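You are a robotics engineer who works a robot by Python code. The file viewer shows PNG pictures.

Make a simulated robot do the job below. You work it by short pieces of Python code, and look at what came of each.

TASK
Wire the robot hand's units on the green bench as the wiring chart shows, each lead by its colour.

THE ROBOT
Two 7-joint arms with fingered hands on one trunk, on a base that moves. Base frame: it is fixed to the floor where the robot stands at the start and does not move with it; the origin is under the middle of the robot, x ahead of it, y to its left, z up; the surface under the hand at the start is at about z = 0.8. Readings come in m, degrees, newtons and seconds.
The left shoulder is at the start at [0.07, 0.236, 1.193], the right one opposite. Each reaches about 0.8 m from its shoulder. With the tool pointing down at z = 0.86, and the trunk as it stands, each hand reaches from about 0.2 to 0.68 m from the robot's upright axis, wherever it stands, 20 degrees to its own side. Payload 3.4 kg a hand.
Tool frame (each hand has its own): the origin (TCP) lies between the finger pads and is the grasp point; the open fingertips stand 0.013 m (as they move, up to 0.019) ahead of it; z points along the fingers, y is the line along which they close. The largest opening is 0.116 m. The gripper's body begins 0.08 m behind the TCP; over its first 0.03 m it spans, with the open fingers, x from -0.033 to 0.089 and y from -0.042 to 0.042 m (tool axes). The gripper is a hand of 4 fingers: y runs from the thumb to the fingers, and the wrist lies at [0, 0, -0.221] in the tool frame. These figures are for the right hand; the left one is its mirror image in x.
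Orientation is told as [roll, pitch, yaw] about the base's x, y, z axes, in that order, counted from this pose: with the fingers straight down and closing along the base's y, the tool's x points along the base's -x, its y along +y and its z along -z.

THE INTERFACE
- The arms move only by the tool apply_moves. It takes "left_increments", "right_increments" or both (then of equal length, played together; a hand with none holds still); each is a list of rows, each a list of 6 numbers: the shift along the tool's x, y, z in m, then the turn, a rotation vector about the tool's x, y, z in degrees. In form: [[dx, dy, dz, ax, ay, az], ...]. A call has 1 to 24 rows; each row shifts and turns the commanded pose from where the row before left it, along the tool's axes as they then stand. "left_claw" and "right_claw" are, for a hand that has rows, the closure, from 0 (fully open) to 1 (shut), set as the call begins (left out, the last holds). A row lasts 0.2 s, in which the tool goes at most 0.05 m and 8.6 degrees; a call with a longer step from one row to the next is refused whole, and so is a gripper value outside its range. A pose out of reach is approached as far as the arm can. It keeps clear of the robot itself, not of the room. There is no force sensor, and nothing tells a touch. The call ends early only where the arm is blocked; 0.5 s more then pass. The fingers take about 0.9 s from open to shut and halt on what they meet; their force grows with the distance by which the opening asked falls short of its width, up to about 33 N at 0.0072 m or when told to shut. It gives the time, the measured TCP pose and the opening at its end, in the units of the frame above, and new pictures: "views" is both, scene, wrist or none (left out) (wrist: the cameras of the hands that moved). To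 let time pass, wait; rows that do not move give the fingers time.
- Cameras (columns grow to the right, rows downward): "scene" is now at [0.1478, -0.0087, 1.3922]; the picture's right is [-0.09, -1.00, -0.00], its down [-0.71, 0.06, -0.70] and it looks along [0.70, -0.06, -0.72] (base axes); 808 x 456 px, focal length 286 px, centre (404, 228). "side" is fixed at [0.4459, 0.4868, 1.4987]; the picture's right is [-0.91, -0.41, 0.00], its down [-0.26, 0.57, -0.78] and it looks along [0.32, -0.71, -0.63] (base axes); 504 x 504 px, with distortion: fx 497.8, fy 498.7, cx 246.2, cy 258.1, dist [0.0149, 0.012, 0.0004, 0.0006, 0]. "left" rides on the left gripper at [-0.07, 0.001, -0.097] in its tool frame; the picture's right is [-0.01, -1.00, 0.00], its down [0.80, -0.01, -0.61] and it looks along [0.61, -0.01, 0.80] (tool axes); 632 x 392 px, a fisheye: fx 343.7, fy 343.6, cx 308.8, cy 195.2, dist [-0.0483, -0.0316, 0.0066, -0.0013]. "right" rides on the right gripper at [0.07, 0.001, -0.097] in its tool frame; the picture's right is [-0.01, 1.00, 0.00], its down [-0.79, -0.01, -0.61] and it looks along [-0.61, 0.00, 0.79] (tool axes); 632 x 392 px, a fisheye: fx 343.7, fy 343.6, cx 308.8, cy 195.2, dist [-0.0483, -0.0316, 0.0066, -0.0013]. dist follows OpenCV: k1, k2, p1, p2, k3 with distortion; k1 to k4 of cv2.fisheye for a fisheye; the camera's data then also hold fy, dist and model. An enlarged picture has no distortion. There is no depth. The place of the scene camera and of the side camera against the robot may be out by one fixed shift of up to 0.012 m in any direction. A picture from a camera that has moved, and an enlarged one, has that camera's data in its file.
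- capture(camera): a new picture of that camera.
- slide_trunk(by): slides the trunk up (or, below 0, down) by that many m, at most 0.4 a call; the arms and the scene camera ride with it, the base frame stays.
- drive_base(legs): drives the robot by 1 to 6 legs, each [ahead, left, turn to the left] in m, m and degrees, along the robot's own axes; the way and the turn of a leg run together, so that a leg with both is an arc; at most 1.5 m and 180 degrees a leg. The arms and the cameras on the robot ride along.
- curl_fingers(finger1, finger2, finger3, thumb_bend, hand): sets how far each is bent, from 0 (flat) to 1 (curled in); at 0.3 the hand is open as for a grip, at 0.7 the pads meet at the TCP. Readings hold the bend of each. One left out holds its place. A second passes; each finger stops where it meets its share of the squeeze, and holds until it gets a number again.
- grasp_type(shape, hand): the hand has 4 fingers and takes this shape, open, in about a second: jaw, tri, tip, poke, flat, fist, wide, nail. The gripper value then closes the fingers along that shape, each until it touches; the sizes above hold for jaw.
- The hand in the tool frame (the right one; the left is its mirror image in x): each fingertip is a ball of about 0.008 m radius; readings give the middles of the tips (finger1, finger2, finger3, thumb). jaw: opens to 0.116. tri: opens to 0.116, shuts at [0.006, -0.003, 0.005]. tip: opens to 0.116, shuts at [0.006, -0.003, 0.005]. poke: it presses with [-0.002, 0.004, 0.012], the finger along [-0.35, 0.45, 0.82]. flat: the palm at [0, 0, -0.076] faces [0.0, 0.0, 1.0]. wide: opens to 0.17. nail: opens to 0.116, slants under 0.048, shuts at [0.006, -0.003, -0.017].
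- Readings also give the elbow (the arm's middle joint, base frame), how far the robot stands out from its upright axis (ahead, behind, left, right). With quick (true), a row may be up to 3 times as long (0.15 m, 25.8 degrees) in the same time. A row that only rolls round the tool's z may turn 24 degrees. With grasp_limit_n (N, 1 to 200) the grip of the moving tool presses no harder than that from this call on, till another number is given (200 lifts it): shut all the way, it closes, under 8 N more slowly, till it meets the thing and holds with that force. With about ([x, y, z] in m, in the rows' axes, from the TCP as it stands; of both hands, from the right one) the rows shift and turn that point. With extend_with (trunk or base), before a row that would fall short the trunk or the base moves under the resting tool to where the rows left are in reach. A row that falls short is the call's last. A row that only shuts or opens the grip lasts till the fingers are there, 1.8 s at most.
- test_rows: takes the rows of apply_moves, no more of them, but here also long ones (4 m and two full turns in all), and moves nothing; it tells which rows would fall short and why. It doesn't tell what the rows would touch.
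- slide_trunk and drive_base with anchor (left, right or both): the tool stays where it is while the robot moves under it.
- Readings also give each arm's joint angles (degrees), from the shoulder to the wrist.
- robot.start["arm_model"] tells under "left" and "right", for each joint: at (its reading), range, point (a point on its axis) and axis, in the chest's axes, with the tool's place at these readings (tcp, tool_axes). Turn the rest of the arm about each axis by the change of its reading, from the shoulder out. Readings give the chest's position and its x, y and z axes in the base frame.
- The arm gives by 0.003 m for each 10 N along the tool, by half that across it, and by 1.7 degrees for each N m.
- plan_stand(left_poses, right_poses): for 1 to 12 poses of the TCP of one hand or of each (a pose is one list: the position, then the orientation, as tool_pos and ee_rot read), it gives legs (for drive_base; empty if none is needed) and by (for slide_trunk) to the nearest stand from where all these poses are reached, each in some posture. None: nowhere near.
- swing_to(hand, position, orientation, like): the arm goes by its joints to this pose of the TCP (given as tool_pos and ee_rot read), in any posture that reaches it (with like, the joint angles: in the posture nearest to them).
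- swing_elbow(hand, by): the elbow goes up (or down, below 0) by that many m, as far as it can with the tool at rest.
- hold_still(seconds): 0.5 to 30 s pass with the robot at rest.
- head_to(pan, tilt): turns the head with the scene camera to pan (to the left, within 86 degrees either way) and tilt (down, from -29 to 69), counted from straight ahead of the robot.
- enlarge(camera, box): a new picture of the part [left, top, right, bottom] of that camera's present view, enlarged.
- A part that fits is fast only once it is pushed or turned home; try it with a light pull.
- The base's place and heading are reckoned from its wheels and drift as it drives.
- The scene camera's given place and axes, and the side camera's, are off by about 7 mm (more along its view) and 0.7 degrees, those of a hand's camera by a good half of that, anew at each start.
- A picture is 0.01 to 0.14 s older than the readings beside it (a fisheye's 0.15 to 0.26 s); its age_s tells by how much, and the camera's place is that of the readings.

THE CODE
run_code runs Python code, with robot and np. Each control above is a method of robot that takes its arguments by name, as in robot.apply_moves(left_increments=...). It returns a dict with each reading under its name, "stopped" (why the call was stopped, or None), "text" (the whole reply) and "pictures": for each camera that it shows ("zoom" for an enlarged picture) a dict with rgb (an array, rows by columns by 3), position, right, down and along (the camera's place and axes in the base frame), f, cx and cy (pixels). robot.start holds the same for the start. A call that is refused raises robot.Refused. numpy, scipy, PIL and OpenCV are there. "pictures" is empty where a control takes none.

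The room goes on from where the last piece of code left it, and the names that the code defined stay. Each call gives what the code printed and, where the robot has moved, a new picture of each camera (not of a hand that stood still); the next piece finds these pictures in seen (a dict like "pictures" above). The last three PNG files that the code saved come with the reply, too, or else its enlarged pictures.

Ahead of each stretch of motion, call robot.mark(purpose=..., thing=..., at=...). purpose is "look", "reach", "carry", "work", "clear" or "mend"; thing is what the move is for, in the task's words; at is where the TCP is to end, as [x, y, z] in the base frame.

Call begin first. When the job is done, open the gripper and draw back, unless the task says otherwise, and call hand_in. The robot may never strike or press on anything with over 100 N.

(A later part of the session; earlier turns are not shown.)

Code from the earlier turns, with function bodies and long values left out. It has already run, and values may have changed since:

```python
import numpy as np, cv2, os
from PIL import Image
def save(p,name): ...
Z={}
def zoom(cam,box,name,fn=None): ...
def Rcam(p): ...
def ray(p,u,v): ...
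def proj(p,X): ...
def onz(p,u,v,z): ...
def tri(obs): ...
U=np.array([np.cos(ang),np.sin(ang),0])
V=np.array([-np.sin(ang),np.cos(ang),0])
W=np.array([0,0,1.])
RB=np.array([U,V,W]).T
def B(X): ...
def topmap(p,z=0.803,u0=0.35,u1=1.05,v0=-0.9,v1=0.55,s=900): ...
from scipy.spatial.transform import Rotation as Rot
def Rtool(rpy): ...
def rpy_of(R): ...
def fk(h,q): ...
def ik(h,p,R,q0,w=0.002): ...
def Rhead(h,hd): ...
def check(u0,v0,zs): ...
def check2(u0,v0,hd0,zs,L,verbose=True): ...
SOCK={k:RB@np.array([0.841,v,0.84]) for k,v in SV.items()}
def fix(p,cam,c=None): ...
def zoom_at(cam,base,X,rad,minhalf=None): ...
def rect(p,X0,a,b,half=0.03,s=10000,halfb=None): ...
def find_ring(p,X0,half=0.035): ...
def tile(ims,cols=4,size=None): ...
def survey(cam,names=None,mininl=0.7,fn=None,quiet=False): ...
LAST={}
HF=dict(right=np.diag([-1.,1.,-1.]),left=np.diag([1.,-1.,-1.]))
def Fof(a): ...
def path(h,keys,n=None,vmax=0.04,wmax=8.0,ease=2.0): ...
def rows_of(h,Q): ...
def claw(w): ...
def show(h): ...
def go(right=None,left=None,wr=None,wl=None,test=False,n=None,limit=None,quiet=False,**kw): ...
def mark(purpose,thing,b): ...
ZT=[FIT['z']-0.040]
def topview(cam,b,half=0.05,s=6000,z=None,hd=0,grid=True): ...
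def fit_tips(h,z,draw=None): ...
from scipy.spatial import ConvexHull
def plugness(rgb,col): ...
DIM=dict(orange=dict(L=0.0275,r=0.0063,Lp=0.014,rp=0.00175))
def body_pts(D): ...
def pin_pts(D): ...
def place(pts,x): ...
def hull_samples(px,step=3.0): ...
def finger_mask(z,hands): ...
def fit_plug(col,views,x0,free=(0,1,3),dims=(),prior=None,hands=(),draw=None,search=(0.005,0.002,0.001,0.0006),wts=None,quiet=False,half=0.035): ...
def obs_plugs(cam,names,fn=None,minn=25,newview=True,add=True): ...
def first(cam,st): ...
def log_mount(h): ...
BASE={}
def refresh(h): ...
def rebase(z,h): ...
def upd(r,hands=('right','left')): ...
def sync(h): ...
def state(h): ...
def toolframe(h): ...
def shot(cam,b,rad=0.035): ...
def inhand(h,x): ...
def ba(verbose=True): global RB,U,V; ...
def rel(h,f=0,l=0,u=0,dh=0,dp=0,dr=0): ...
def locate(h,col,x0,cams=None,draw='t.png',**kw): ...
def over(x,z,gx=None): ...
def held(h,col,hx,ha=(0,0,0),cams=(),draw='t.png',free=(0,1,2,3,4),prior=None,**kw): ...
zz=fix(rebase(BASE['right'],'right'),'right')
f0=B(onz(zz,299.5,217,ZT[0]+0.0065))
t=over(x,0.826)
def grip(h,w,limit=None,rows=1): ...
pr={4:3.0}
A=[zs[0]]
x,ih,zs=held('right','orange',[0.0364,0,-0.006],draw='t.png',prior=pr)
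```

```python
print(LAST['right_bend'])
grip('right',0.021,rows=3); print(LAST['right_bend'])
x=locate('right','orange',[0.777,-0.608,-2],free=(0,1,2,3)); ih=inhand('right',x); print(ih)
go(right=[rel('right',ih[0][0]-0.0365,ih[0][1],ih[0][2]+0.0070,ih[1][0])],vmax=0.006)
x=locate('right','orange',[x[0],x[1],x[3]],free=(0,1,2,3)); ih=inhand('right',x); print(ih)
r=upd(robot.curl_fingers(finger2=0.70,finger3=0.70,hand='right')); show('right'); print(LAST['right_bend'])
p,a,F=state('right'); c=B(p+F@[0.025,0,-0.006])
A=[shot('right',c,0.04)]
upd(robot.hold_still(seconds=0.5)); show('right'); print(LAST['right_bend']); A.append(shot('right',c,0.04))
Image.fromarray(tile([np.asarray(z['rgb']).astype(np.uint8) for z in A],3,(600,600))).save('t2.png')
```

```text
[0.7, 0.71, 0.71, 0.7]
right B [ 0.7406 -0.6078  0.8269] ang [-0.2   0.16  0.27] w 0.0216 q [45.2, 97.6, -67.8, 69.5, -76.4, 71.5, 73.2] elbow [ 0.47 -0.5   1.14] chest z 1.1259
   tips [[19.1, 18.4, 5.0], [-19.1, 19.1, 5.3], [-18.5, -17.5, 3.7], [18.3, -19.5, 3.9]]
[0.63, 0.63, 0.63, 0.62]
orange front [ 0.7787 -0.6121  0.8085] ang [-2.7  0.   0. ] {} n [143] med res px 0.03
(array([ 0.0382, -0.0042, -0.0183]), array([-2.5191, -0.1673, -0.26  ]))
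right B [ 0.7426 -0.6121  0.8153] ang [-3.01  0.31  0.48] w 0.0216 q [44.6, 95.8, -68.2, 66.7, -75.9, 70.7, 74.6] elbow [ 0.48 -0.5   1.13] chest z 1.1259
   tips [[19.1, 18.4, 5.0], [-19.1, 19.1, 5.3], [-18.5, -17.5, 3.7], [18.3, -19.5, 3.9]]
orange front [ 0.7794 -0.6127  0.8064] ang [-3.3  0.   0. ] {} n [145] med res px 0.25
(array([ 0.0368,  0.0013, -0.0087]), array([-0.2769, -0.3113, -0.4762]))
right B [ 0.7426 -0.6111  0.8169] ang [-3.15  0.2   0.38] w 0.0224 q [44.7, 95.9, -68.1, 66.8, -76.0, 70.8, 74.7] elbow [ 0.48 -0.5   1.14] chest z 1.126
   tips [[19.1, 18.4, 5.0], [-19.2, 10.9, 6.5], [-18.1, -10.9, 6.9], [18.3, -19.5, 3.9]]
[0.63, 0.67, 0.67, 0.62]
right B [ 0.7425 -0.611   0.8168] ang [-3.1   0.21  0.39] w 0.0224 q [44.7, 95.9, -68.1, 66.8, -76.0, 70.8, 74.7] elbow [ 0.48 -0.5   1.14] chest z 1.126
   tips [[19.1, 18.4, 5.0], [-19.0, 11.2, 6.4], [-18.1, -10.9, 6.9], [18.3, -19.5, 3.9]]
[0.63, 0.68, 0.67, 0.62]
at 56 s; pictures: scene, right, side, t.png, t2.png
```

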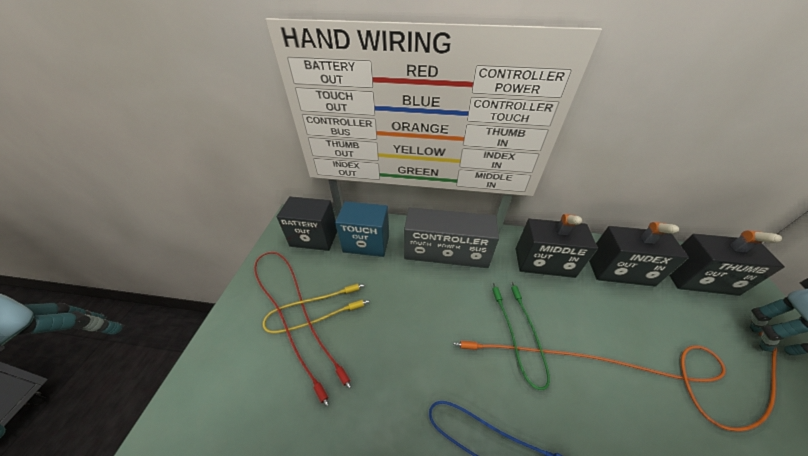

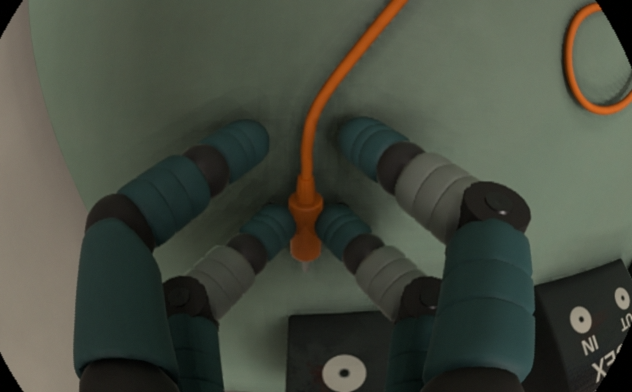

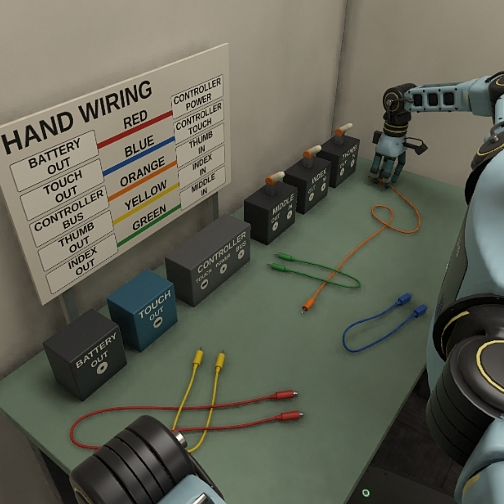

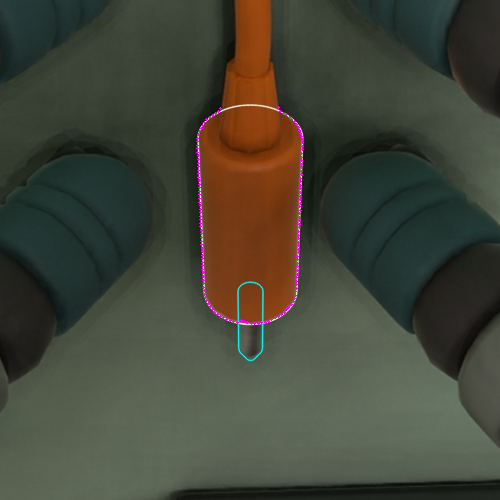

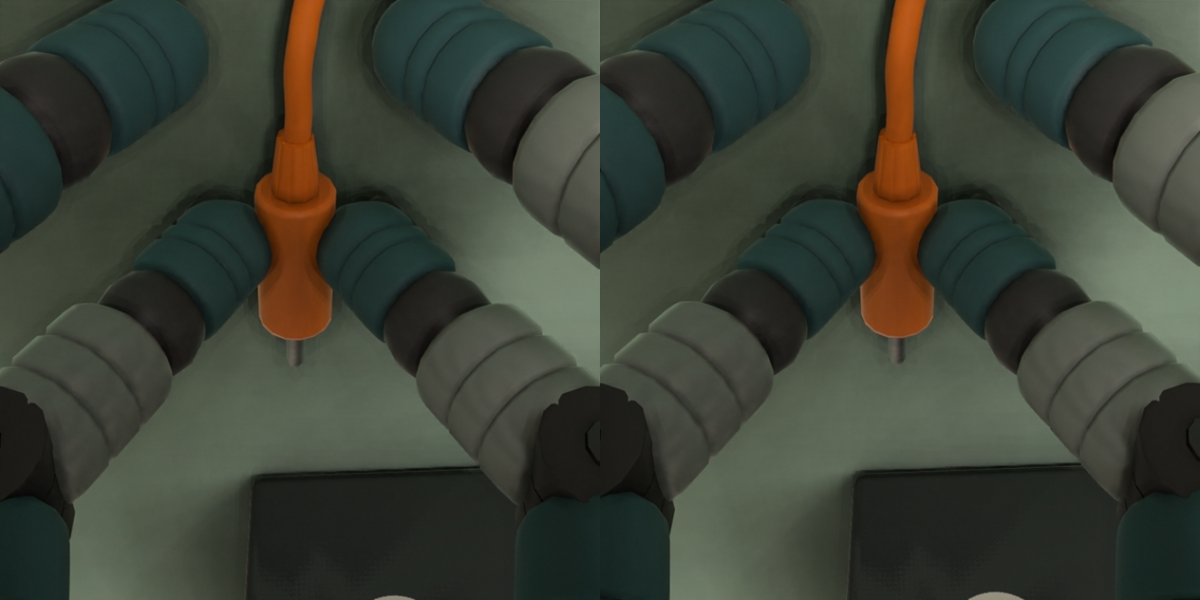

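```python
pr={4:3.0}
x,ih,zs=held('right','orange',[0.0368,0,-0.009],free=(0,1,2,3),draw=None); A=[zs[0]]; h0=ih[0]
mark('carry','orange lead',[0.7715,-0.599,0.850])
go(right=[rel('right',0,0,0.016)],vmax=0.006)
x,ih,zs=held('right','orange',h0,draw=None,prior=pr); A.append(zs[0])
upd(robot.hold_still(seconds=1.5)); show('right')
x,ih,zs=held('right','orange',h0,draw='t.png',prior=pr); A.append(zs[0])
Image.fromarray(tile([np.asarray(z['rgb']).astype(np.uint8) for z in A],3,(500,500))).save('t2.png')
```

```text
orange front [ 0.7786 -0.614   0.8076] ang [-3.9  0.2  0.4] {} n [80] med res px 0.26
in hand mm [36.23 -1.03 -9.07] ang [-0.81 -0.01  0.  ] clock 56.0
right B [ 0.7421 -0.6113  0.8315] ang [-3.1   0.4   0.46] w 0.0224 q [45.3, 97.1, -66.6, 67.8, -76.6, 72.9, 75.2] elbow [ 0.47 -0.5   1.14] chest z 1.1259
   tips [[19.1, 18.4, 5.0], [-19.0, 11.2, 6.4], [-18.1, -10.9, 6.9], [18.3, -19.5, 3.9]]
orange front [ 0.7789 -0.6143  0.8211] ang [-4.  -0.8  0.5] {} n [81] med res px 0.34
in hand mm [ 36.97  -1.1  -10.09] ang [-0.89 -1.24  0.01] clock 57.4
right B [ 0.7421 -0.6113  0.8315] ang [-3.1   0.4   0.47] w 0.0224 q [45.3, 97.1, -66.6, 67.8, -76.6, 73.0, 75.2] elbow [ 0.47 -0.49  1.14] chest z 1.1259
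   tips [[19.1, 18.4, 5.0], [-19.0, 11.2, 6.4], [-18.1, -10.9, 6.9], [18.3, -19.5, 3.9]]
orange front [ 0.7789 -0.6143  0.821 ] ang [-4.  -0.8  0.5] {} n [81] med res px 0.30
in hand mm [ 37.01  -1.09 -10.17] ang [-0.86 -1.17  0.01] clock 58.9
at 59 s; pictures: scene, right, side, t.png, t2.png
```

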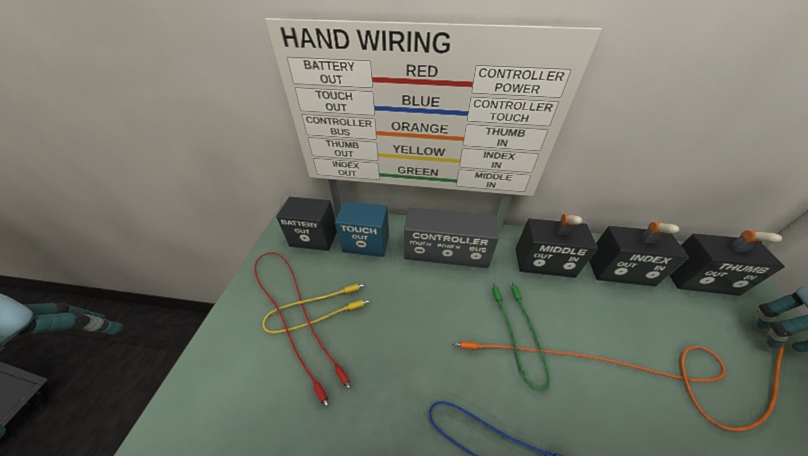

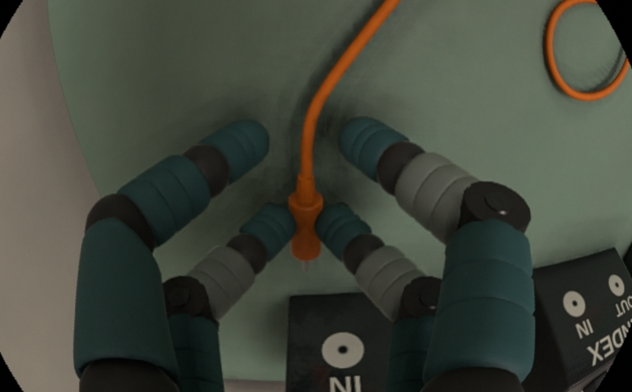

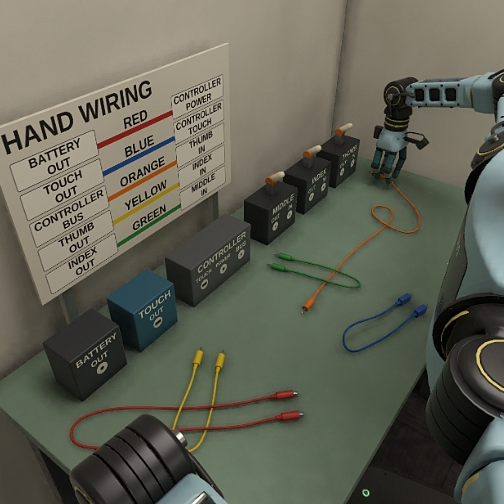

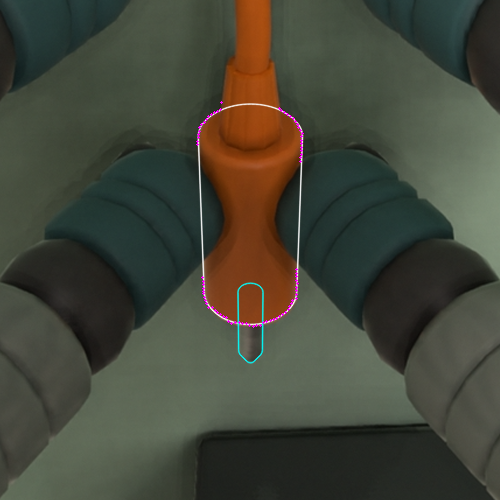

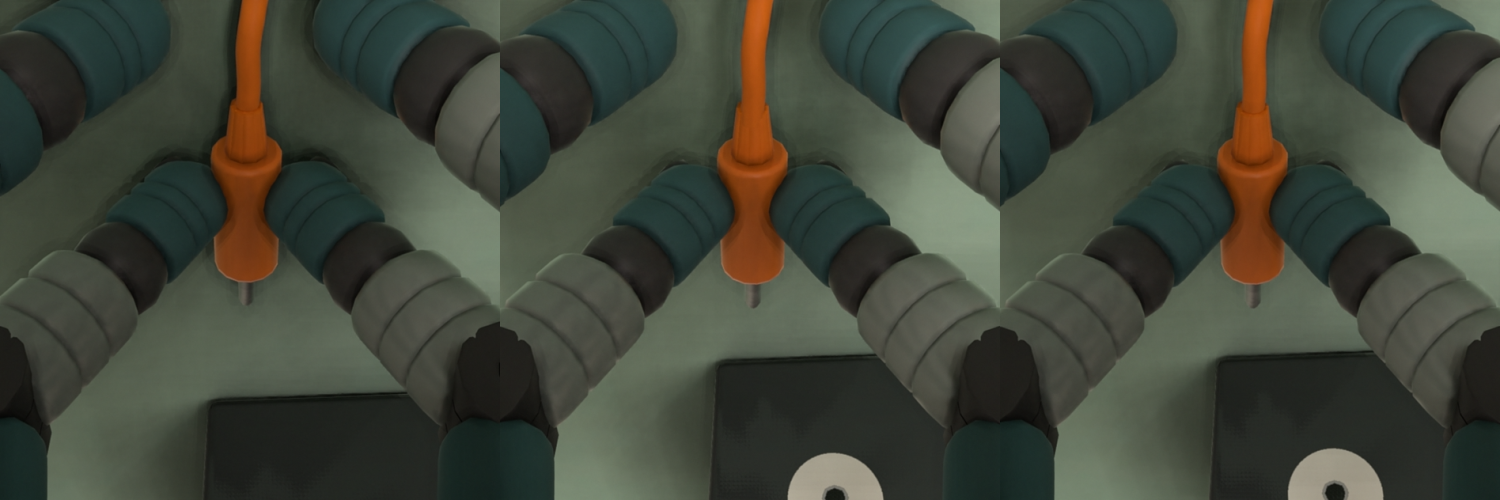

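```python
def tool_for(h,ih,front,hd=0.0,pitch=0.0,roll=None):
    # tool key that puts the plug's front at bench point `front`, plug heading hd, pitch
    Rp=Rot.from_euler('ZYX',[ih[1][0],ih[1][1],0 if roll is None else ih[1][2]],degrees=True).as_matrix()
    F=Fof([hd,pitch,0 if roll is None else roll])@Rp.T; a=Rot.from_matrix(RB.T@F).as_euler('ZYX',degrees=True)
    return list(np.r_[np.array(front)-B(F@ih[0]),a])
RTRUE=[0.01102]
def align(h,col,sock,ih,draw='t.png',pitch_sd=2.0,free=(0,1,2,3,4)):
    p,a,F=state(h); S=SOCK[sock]
    z=shot(h,B(S),0.02); r=find_ring(z,S,0.022)
    Xs=z['position']+(r['X']-z['position'])*RTRUE[0]/r['r']
    x,ih2,zs=held(h,col,ih[0],ih[1],draw=None,prior={4:pitch_sd},free=free)
    tip=place(np.array([[DIM[col]['Lp'],0,0]]),x)[0]
    print('ring r %.3f inl %.2f; seen-map mm plane'%(r['r']*1000,r['inl']),(B(r['X']-S)*1000).round(2),'size',(B(Xs-S)*1000).round(2))
    e1,e2=B(tip-r['X']),B(tip-Xs)
    print('tip - socket mm: by plane',(e1*1000).round(2),'by size',(e2*1000).round(2),'plug heading %.1f pitch %.1f roll %.1f'%tuple(x[3:6]))
    ims=[]
    for cam in (h,'side','scene'):
        zz=shot(cam,B((tip+S)/2-U*0.005),0.03)
        if zz is None: continue
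        c=proj(zz,(tip+S)/2-U*0.006)[0]; sc_=zz['f']/((S-zz['position'])@zz['along']); k=250/(0.028*sc_)
        M=np.array([[k,0,250-k*(c[0]-.5)],[0,k,250-k*(c[1]-.5)]]); im=cv2.warpAffine(np.asarray(zz['rgb']).astype(np.uint8),M,(500,500),flags=cv2.INTER_CUBIC)
        off=np.zeros(3)
        if cam!=h:
            r2=find_ring(zz,S,0.022)
            if r2 is not None and r2['inl']>0.4: off=r2['X']-Xs
            else: off=S-Xs
        th=np.linspace(0,2*np.pi,60)
        for pts,cl in((place(body_pts(DIM[col]),x),(255,255,255)),(place(pin_pts(DIM[col]),x),(0,255,255)),(Xs+0.011*(np.cos(th)[:,None]*V+np.sin(th)[:,None]*W),(255,0,255))):
            px=proj(zz,pts+off); hv=(px[ConvexHull(px).vertices]-c)*k+250
            per=np.vstack([np.linspace(hv[i],hv[(i+1)%len(hv)],max(2,int(np.linalg.norm(hv[i]-hv[(i+1)%len(hv)])/5)),endpoint=False) for i in range(len(hv))])
            for q in per: cv2.circle(im,(int(round(q[0])),int(round(q[1]))),0,cl,-1)
        ims.append(im)
    if draw: Image.fromarray(tile(ims,3)).save(draw)
    return (e1+e2)/2,x,ih2
ih=(ih[0],np.array([ih[1][0],-0.5,0]))
S=B(SOCK['thin']); k=tool_for('right',ih,S-[0.014+0.008,0,0]); print(k)
p,a,F=state('right'); b=B(p)
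go(right=[[b[0]+0.015,-0.601,k[2]-0.001,k[3]],k],vmax=0.012)
e,x,ih=align('right','orange','thin',ih)
```

```text
[np.float64(0.7778527654891196), np.float64(-0.5985902395689328), np.float64(0.8515973628903396), np.float64(0.8633698837339242), np.float64(0.49994323792390993), np.float64(0.007533942838097855)]
right B [ 0.777  -0.599   0.8513] ang [ 0.96  0.23 -0.26] w 0.0224 q [48.2, 90.7, -59.2, 63.5, -84.9, 80.4, 73.9] elbow [ 0.49 -0.49  1.12] chest z 1.1259
   tips [[19.1, 18.4, 5.0], [-19.0, 11.2, 6.4], [-18.1, -10.9, 6.9], [18.3, -19.5, 3.9]]
orange front [ 0.814  -0.5994  0.8414] ang [ 0.3 -2.4 -0.3] {} n [81] med res px 0.24
in hand mm [37.04 -1.02 -9.78] ang [-0.71 -2.61 -0.  ] clock 60.8
ring r 11.007 inl 0.94; seen-map mm plane [ 0.   -0.33 -0.31] size [ 0.15 -0.33 -0.43]
tip - socket mm: by plane [-8.76  0.08  1.19] by size [-8.9   0.08  1.3 ] plug heading 0.3 pitch -2.4 roll -0.3
at 61 s; pictures: scene, right, side, t.png
```

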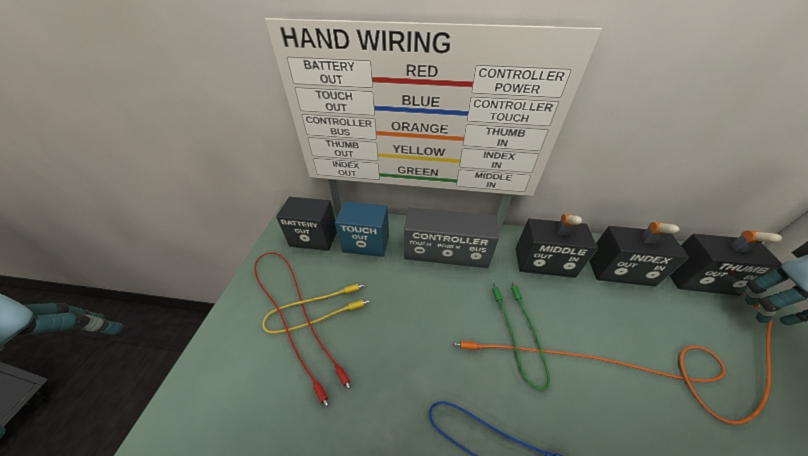

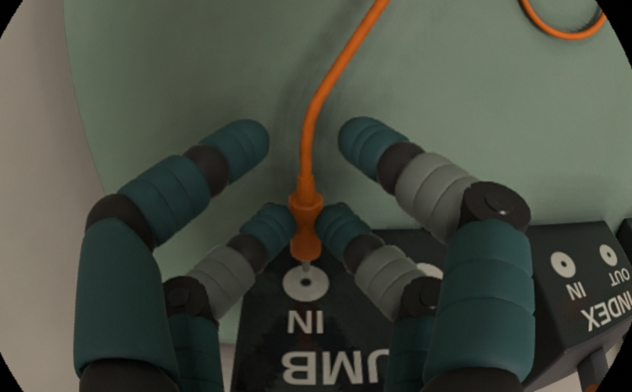

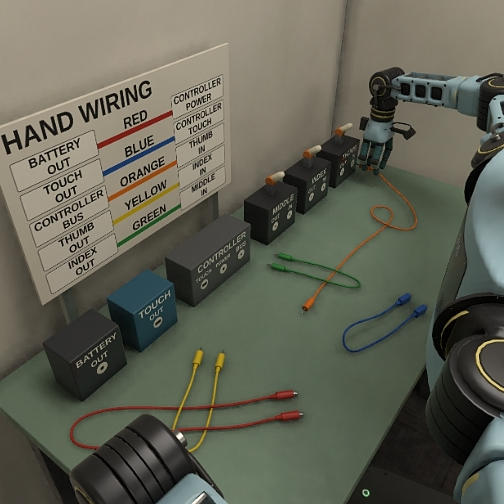

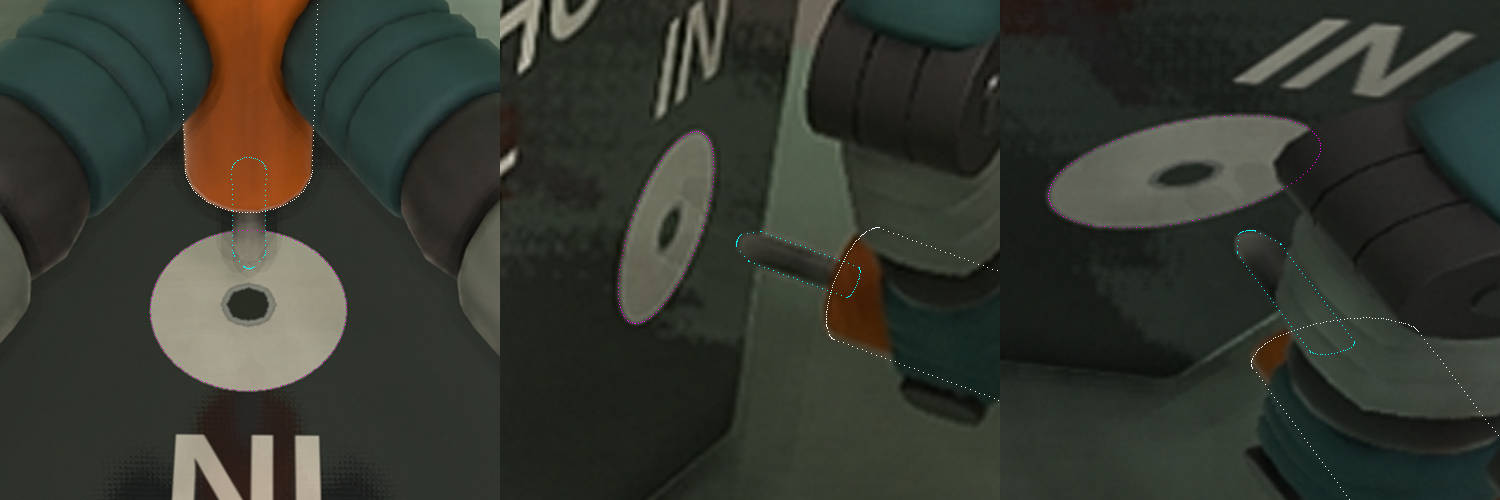

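```python
def push(h,d,steps=None,dv=0,dz=0,step=0.003):
    p,a,F=state(h); R=F@HF[h]; n=max(1,int(np.ceil(abs(d)/step))); rows=[]
    for i in range(n):
        w=RB@np.array([d/n,dv if i==0 else 0,dz if i==0 else 0]); rows.append([float(t) for t in R.T@w]+[0,0,0])
    b0=B(p); r=upd(robot.apply_moves(**{h+'_increments':rows})); show(h); print('   moved mm',((B(state(h)[0])-b0)*1000).round(2)); return r
mark('work','orange lead',[0.801,-0.599,0.8505])
push('right',0.0165,dv=-0.0001,dz=-0.0011)
e,x,ih=align('right','orange','thin',ih)
```

```text
right B [ 0.7925 -0.599   0.851 ] ang [ 0.95  0.33 -0.29] w 0.0224 q [50.4, 86.0, -57.2, 58.2, -89.0, 83.1, 72.8] elbow [ 0.51 -0.48  1.11] chest z 1.1243
   tips [[19.1, 18.4, 5.0], [-19.0, 11.2, 6.4], [-18.1, -10.9, 6.9], [18.3, -19.5, 3.9]]
   moved mm [15.48 -0.03 -0.31]
orange front [ 0.829  -0.5994  0.841 ] ang [ 0.5 -2.  -0.3] {} n [83] med res px 0.27
in hand mm [36.58 -0.9  -9.84] ang [-0.44 -2.3  -0.  ] clock 62.3
ring r 10.854 inl 0.78; seen-map mm plane [ 0.   -0.05  1.42] size [ 1.75 -0.07 -0.1 ]
tip - socket mm: by plane [ 6.24 -0.07 -1.09] by size [ 4.49 -0.04  0.43] plug heading 0.5 pitch -2.0 roll -0.3
at 62 s; pictures: scene, right, side, t.png
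```

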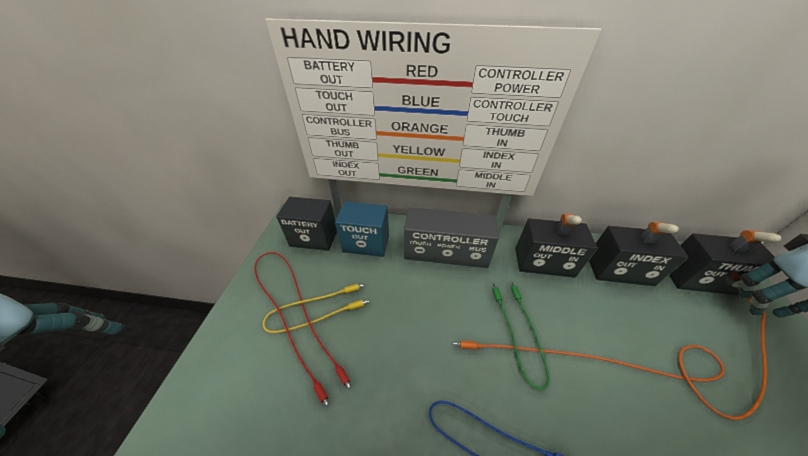

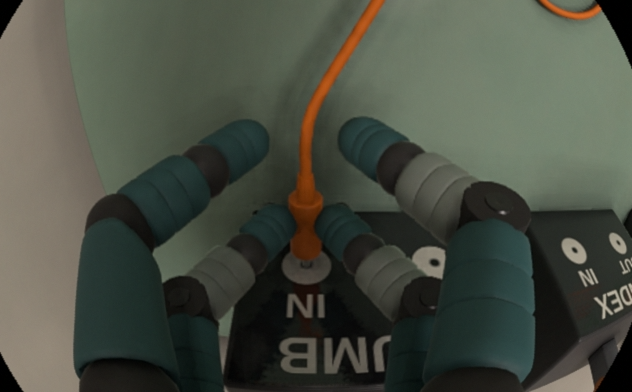

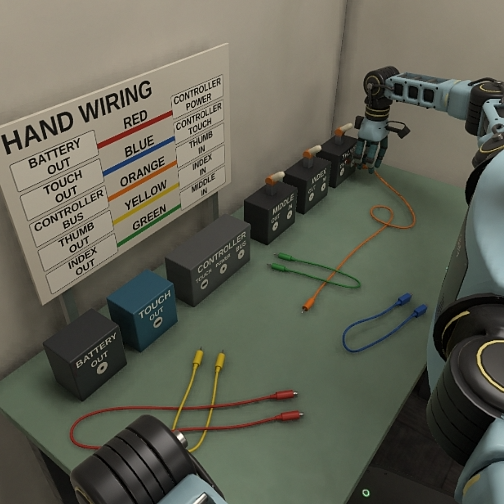

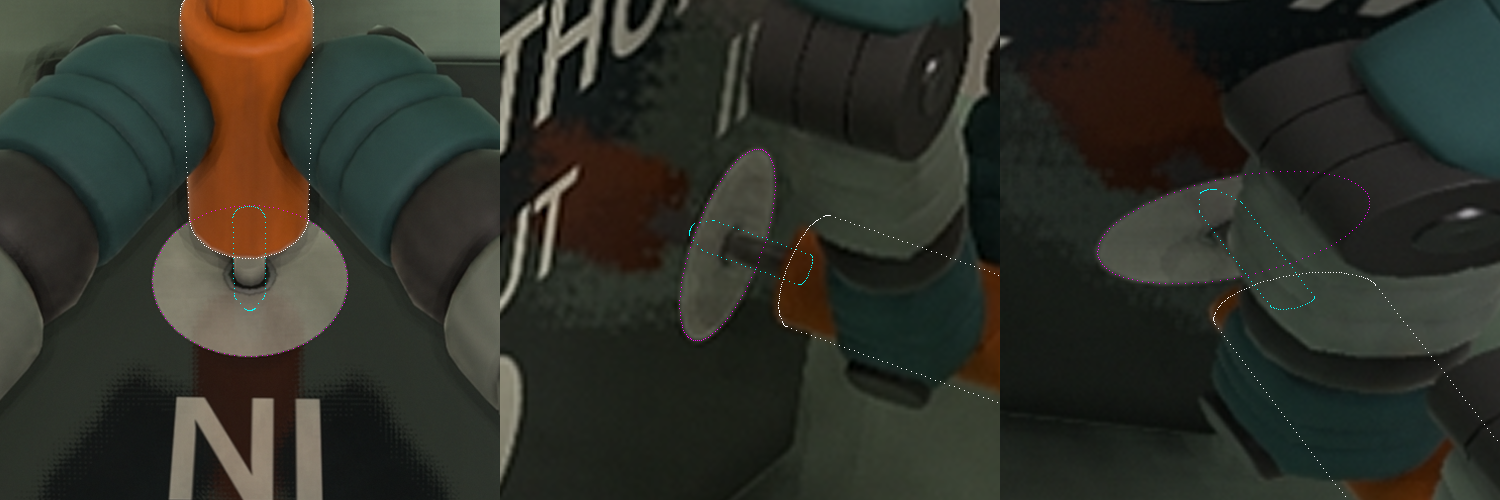

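```python
def push(h,d,dv=0,dz=0,step=0.003,rest=1):
    p,a,F=state(h); R=F@HF[h]; n=max(1,int(np.ceil(abs(d)/step))); rows=[]
    for i in range(n):
        w=RB@np.array([d/n,dv if i==0 else 0,dz if i==0 else 0]); rows.append([float(t) for t in R.T@w]+[0,0,0])
    b0=B(p); r=upd(robot.apply_moves(**{h+'_increments':rows+[[0.]*6]*rest})); show(h); print('   moved mm',((B(state(h)[0])-b0)*1000).round(2)); return r
push('right',0.011)
e,x,ih=align('right','orange','thin',ih)
```

```text
right B [ 0.8028 -0.597   0.8554] ang [ 0.8  -0.   -0.47] w 0.0224 q [52.6, 82.9, -56.0, 54.6, -92.1, 84.8, 71.9] elbow [ 0.52 -0.48  1.1 ] chest z 1.1259
   tips [[19.1, 18.4, 5.0], [-18.4, 3.5, 5.0], [-19.0, -6.2, 3.5], [18.3, -19.5, 3.9]]
   moved mm [10.34  1.98  4.41]
orange front [ 0.8379 -0.5978  0.8404] ang [ 0.8 -2.2 -0.5] {} n [39] med res px 0.14
in hand mm [ 35.01  -1.14 -15.01] ang [ 0.   -2.21 -0.  ] clock 63.5
ring r 13.316 inl 0.17; seen-map mm plane [ 0.   -8.21  9.23] size [-18.09  -6.12  25.73]
tip - socket mm: by plane [15.08  9.72 -9.38] by size [ 33.17   7.63 -25.88] plug heading 0.8 pitch -2.2 roll -0.5
at 64 s; pictures: scene, right, side, t.png
```

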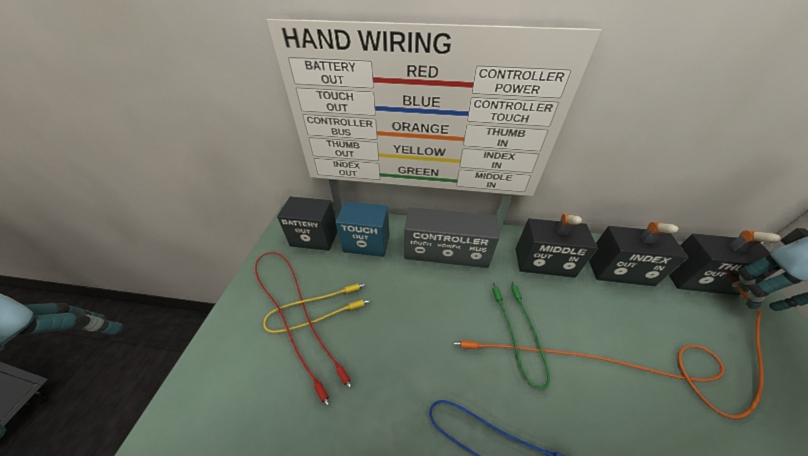

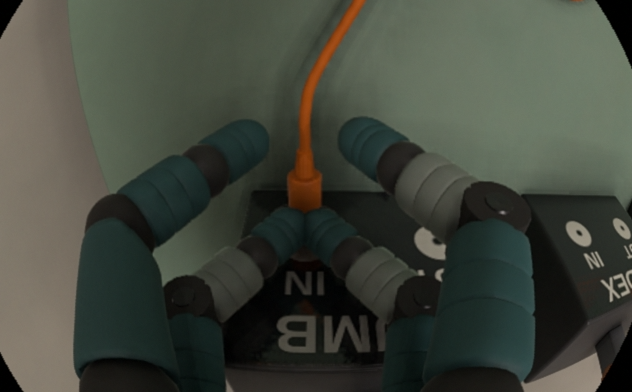

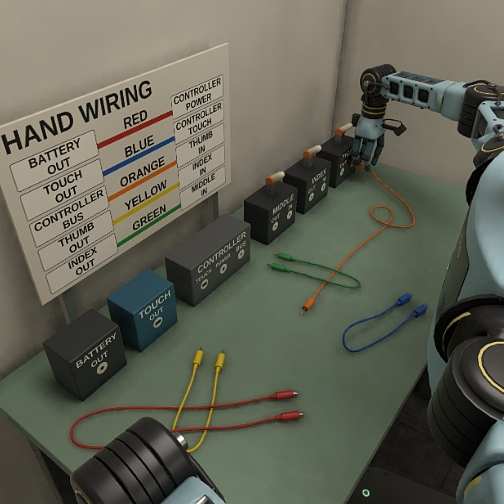

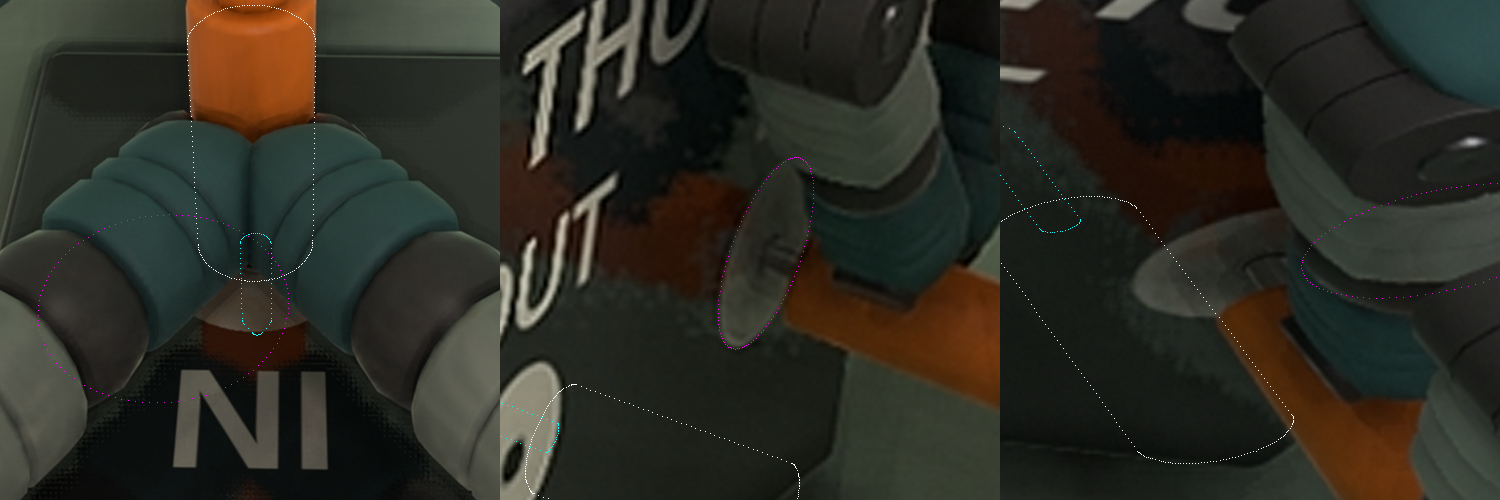

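```python
def curl(h,b):
    r=upd(robot.curl_fingers(finger2=b,finger3=b,hand=h)); show(h); return r
curl('right',0.625)
p,a,F=state('right'); S=B(SOCK['thin'])
xs=np.r_[S-[0.005,0,0.0003],0,-2,0]; ih=inhand('right',xs); print(ih)
e,x,ih=align('right','orange','thin',ih,pitch_sd=4)
```

```text
right B [ 0.8055 -0.5979  0.8509] ang [ 0.9   0.2  -0.37] w 0.0224 q [52.5, 82.5, -56.1, 54.2, -92.2, 84.6, 71.8] elbow [ 0.52 -0.48  1.1 ] chest z 1.1245
   tips [[19.1, 18.4, 5.0], [-19.2, 19.5, 3.8], [-18.8, -20.0, 3.9], [18.3, -19.5, 3.9]]
(array([ 0.0263, -0.0016, -0.01  ]), array([-0.9165, -2.1922,  0.3744]))
orange front [ 0.8311 -0.5993  0.841 ] ang [ 0.2 -2.9 -0. ] {} n [149] med res px 0.03
in hand mm [25.58 -1.73 -9.78] ang [-0.68 -3.08  0.37] clock 64.5
ring r 11.002 inl 0.78; seen-map mm plane [-0.   -0.1  -0.12] size [ 0.17 -0.1  -0.29]
tip - socket mm: by plane [8.28 0.03 0.75] by size [8.11 0.03 0.92] plug heading 0.2 pitch -2.9 roll -0.0
at 65 s; pictures: scene, right, side, t.png
```

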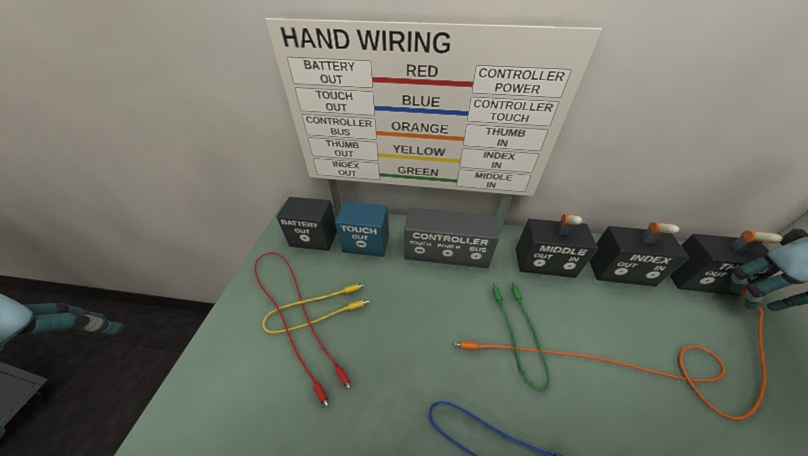

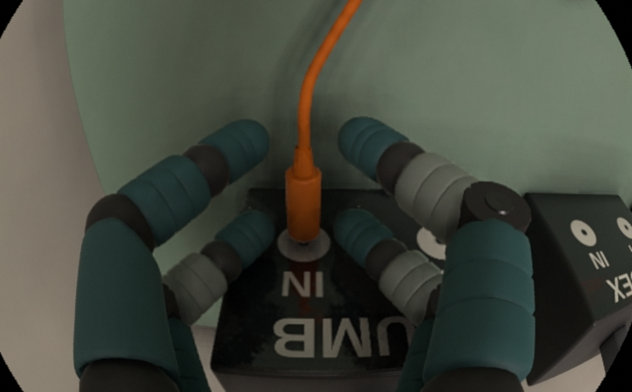

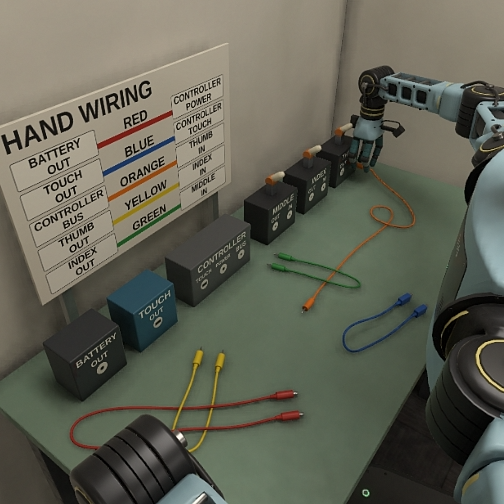

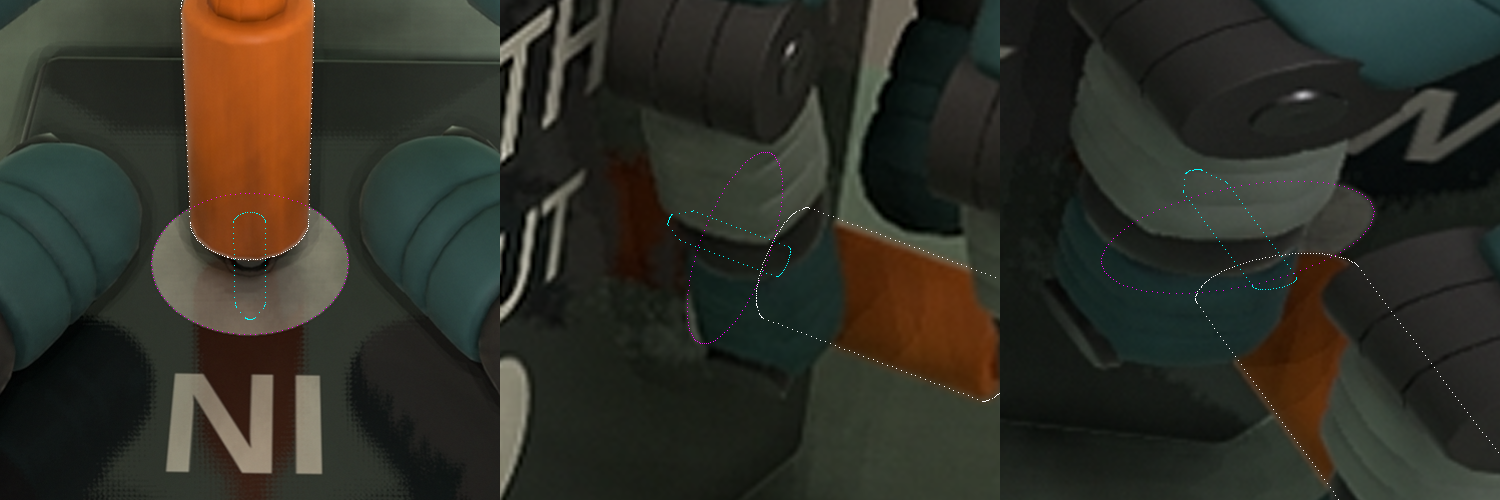

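```python
go(right=[rel('right',-0.0285,-0.0005,-0.0043,-0.9)],vmax=0.012)
curl('right',0.70)
ih=inhand('right',x); e,x,ih=align('right','orange','thin',ih,pitch_sd=4)
p,a,F=state('right'); save(shot('right',B(p+F@[0.025,0,-0.006]),0.04),'t2.png'); save(shot('side',B(p+F@[0.025,0,-0.006]),0.04),'t3.png')
```

```text
right B [ 0.7772 -0.5989  0.8459] ang [ 0.04  0.32 -0.2 ] w 0.0224 q [47.0, 90.6, -59.0, 63.3, -84.5, 79.6, 74.6] elbow [ 0.49 -0.49  1.12] chest z 1.1245
   tips [[19.1, 18.4, 5.0], [-19.3, 19.7, 5.0], [-18.7, -19.7, 5.4], [18.3, -19.5, 3.9]]
right B [ 0.7769 -0.5988  0.846 ] ang [ 0.11  0.33 -0.26] w 0.0224 q [47.0, 90.6, -59.0, 63.4, -84.5, 79.6, 74.6] elbow [ 0.49 -0.49  1.12] chest z 1.1245
   tips [[19.1, 18.4, 5.0], [-19.1, 8.8, 4.8], [-19.3, -9.1, 5.6], [18.3, -19.5, 3.9]]
orange front [ 0.8317 -0.5989  0.8399] ang [ 0.8 -0.7  0. ] {} n [90] med res px 0.22
in hand mm [54.82 -0.26 -5.79] ang [ 0.71 -1.03  0.26] clock 67.4
ring r 11.007 inl 0.78; seen-map mm plane [-0.    0.4  -0.59] size [ 0.15  0.39 -0.71]
tip - socket mm: by plane [ 8.92 -0.01 -0.49] by size [ 8.77 -0.01 -0.38] plug heading 0.8 pitch -0.7 roll 0.0
at 67 s; pictures: scene, right, side, t.png, t2.png, t3.png
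```

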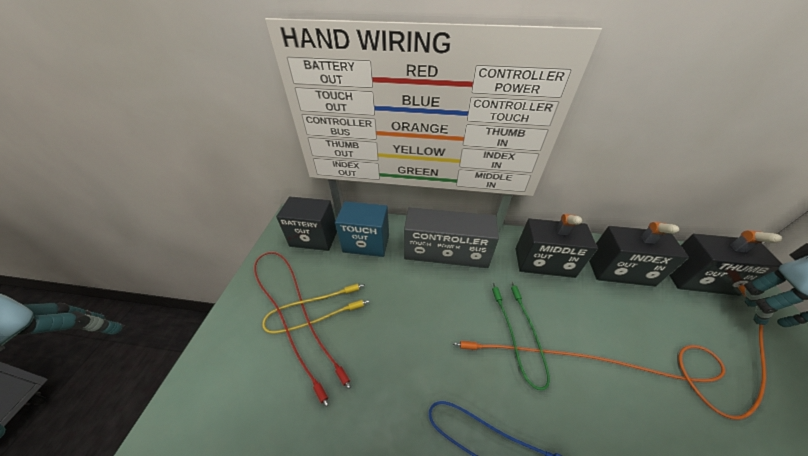

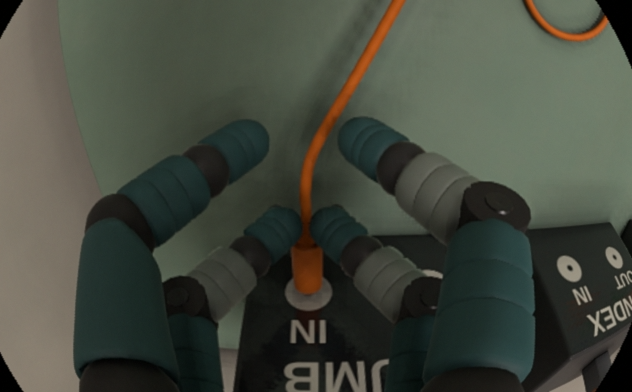

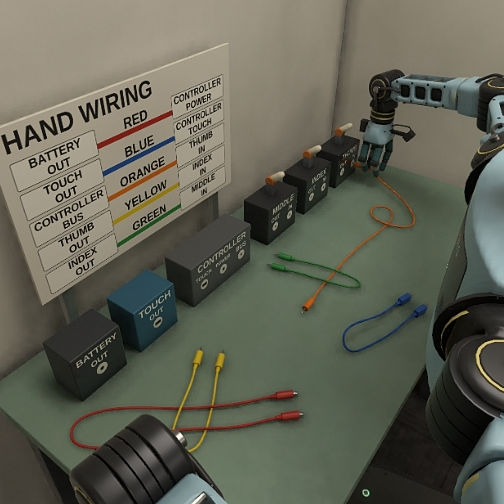

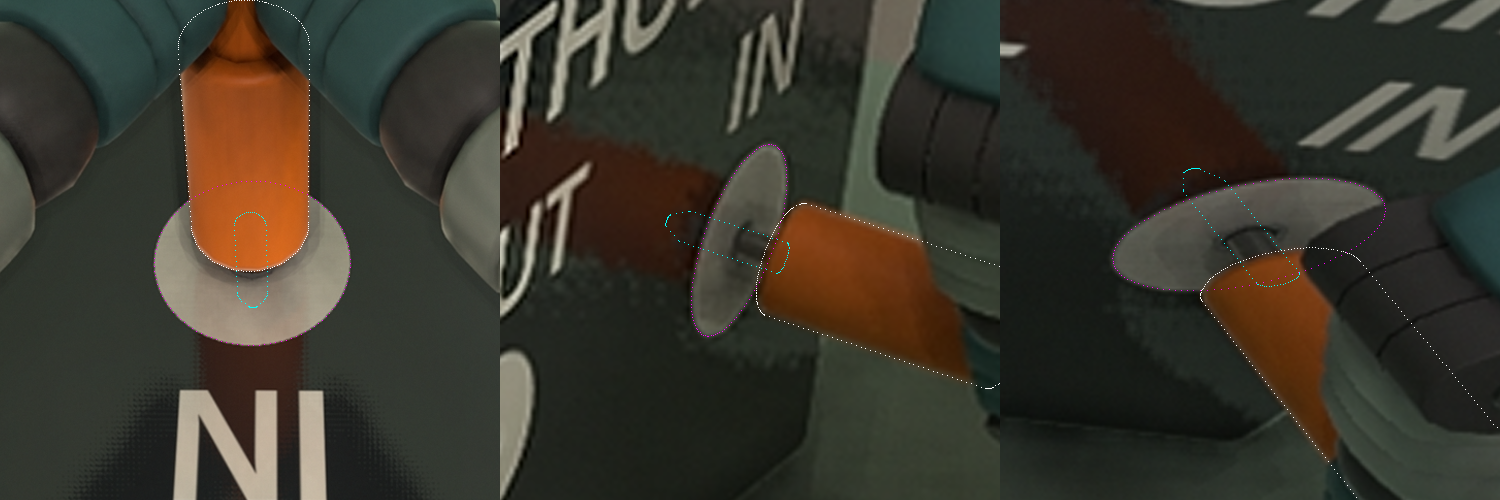

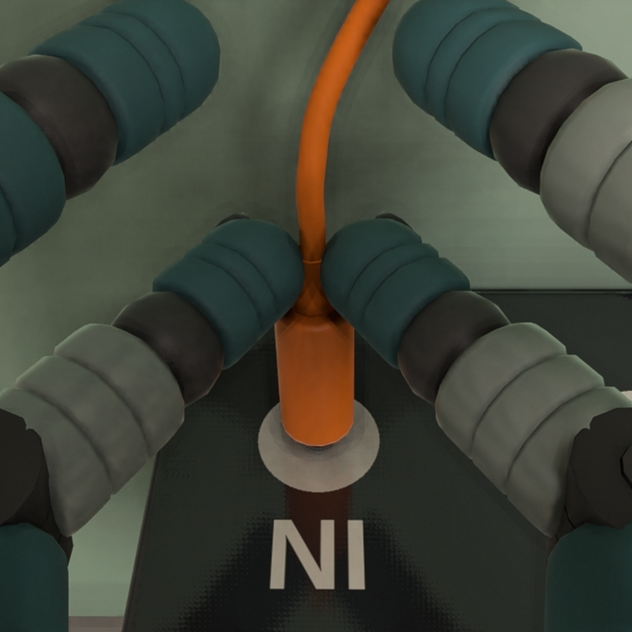

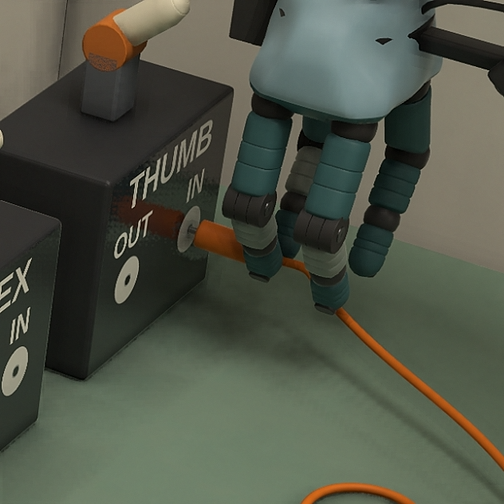

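```python
push('right',0.009,dz=-0.0005,step=0.002)
ih=(ih[0]-[0.002,0,0],ih[1]); e,x,ih=align('right','orange','thin',ih,pitch_sd=4)
```

```text
right B [ 0.7813 -0.599   0.8465] ang [ 0.04  0.45 -0.29] w 0.0224 q [47.9, 88.2, -57.9, 60.6, -86.6, 81.2, 74.0] elbow [ 0.51 -0.49  1.12] chest z 1.1249
   tips [[19.1, 18.4, 5.0], [-18.9, 9.5, 5.1], [-19.3, -9.1, 5.6], [18.3, -19.5, 3.9]]
   moved mm [ 4.39 -0.25  0.58]
orange front [ 0.8319 -0.5985  0.8399] ang [ 1.3 -1.  -0. ] {} n [80] med res px 0.04
in hand mm [50.67  0.48 -6.21] ang [ 1.2  -1.41  0.25] clock 69.1
ring r 11.008 inl 0.78; seen-map mm plane [ 0.    0.84 -0.32] size [ 0.14  0.84 -0.43]
tip - socket mm: by plane [ 9.15  0.07 -0.63] by size [ 9.01  0.07 -0.52] plug heading 1.3 pitch -1.0 roll -0.0
at 69 s; pictures: scene, right, side, t.png
```

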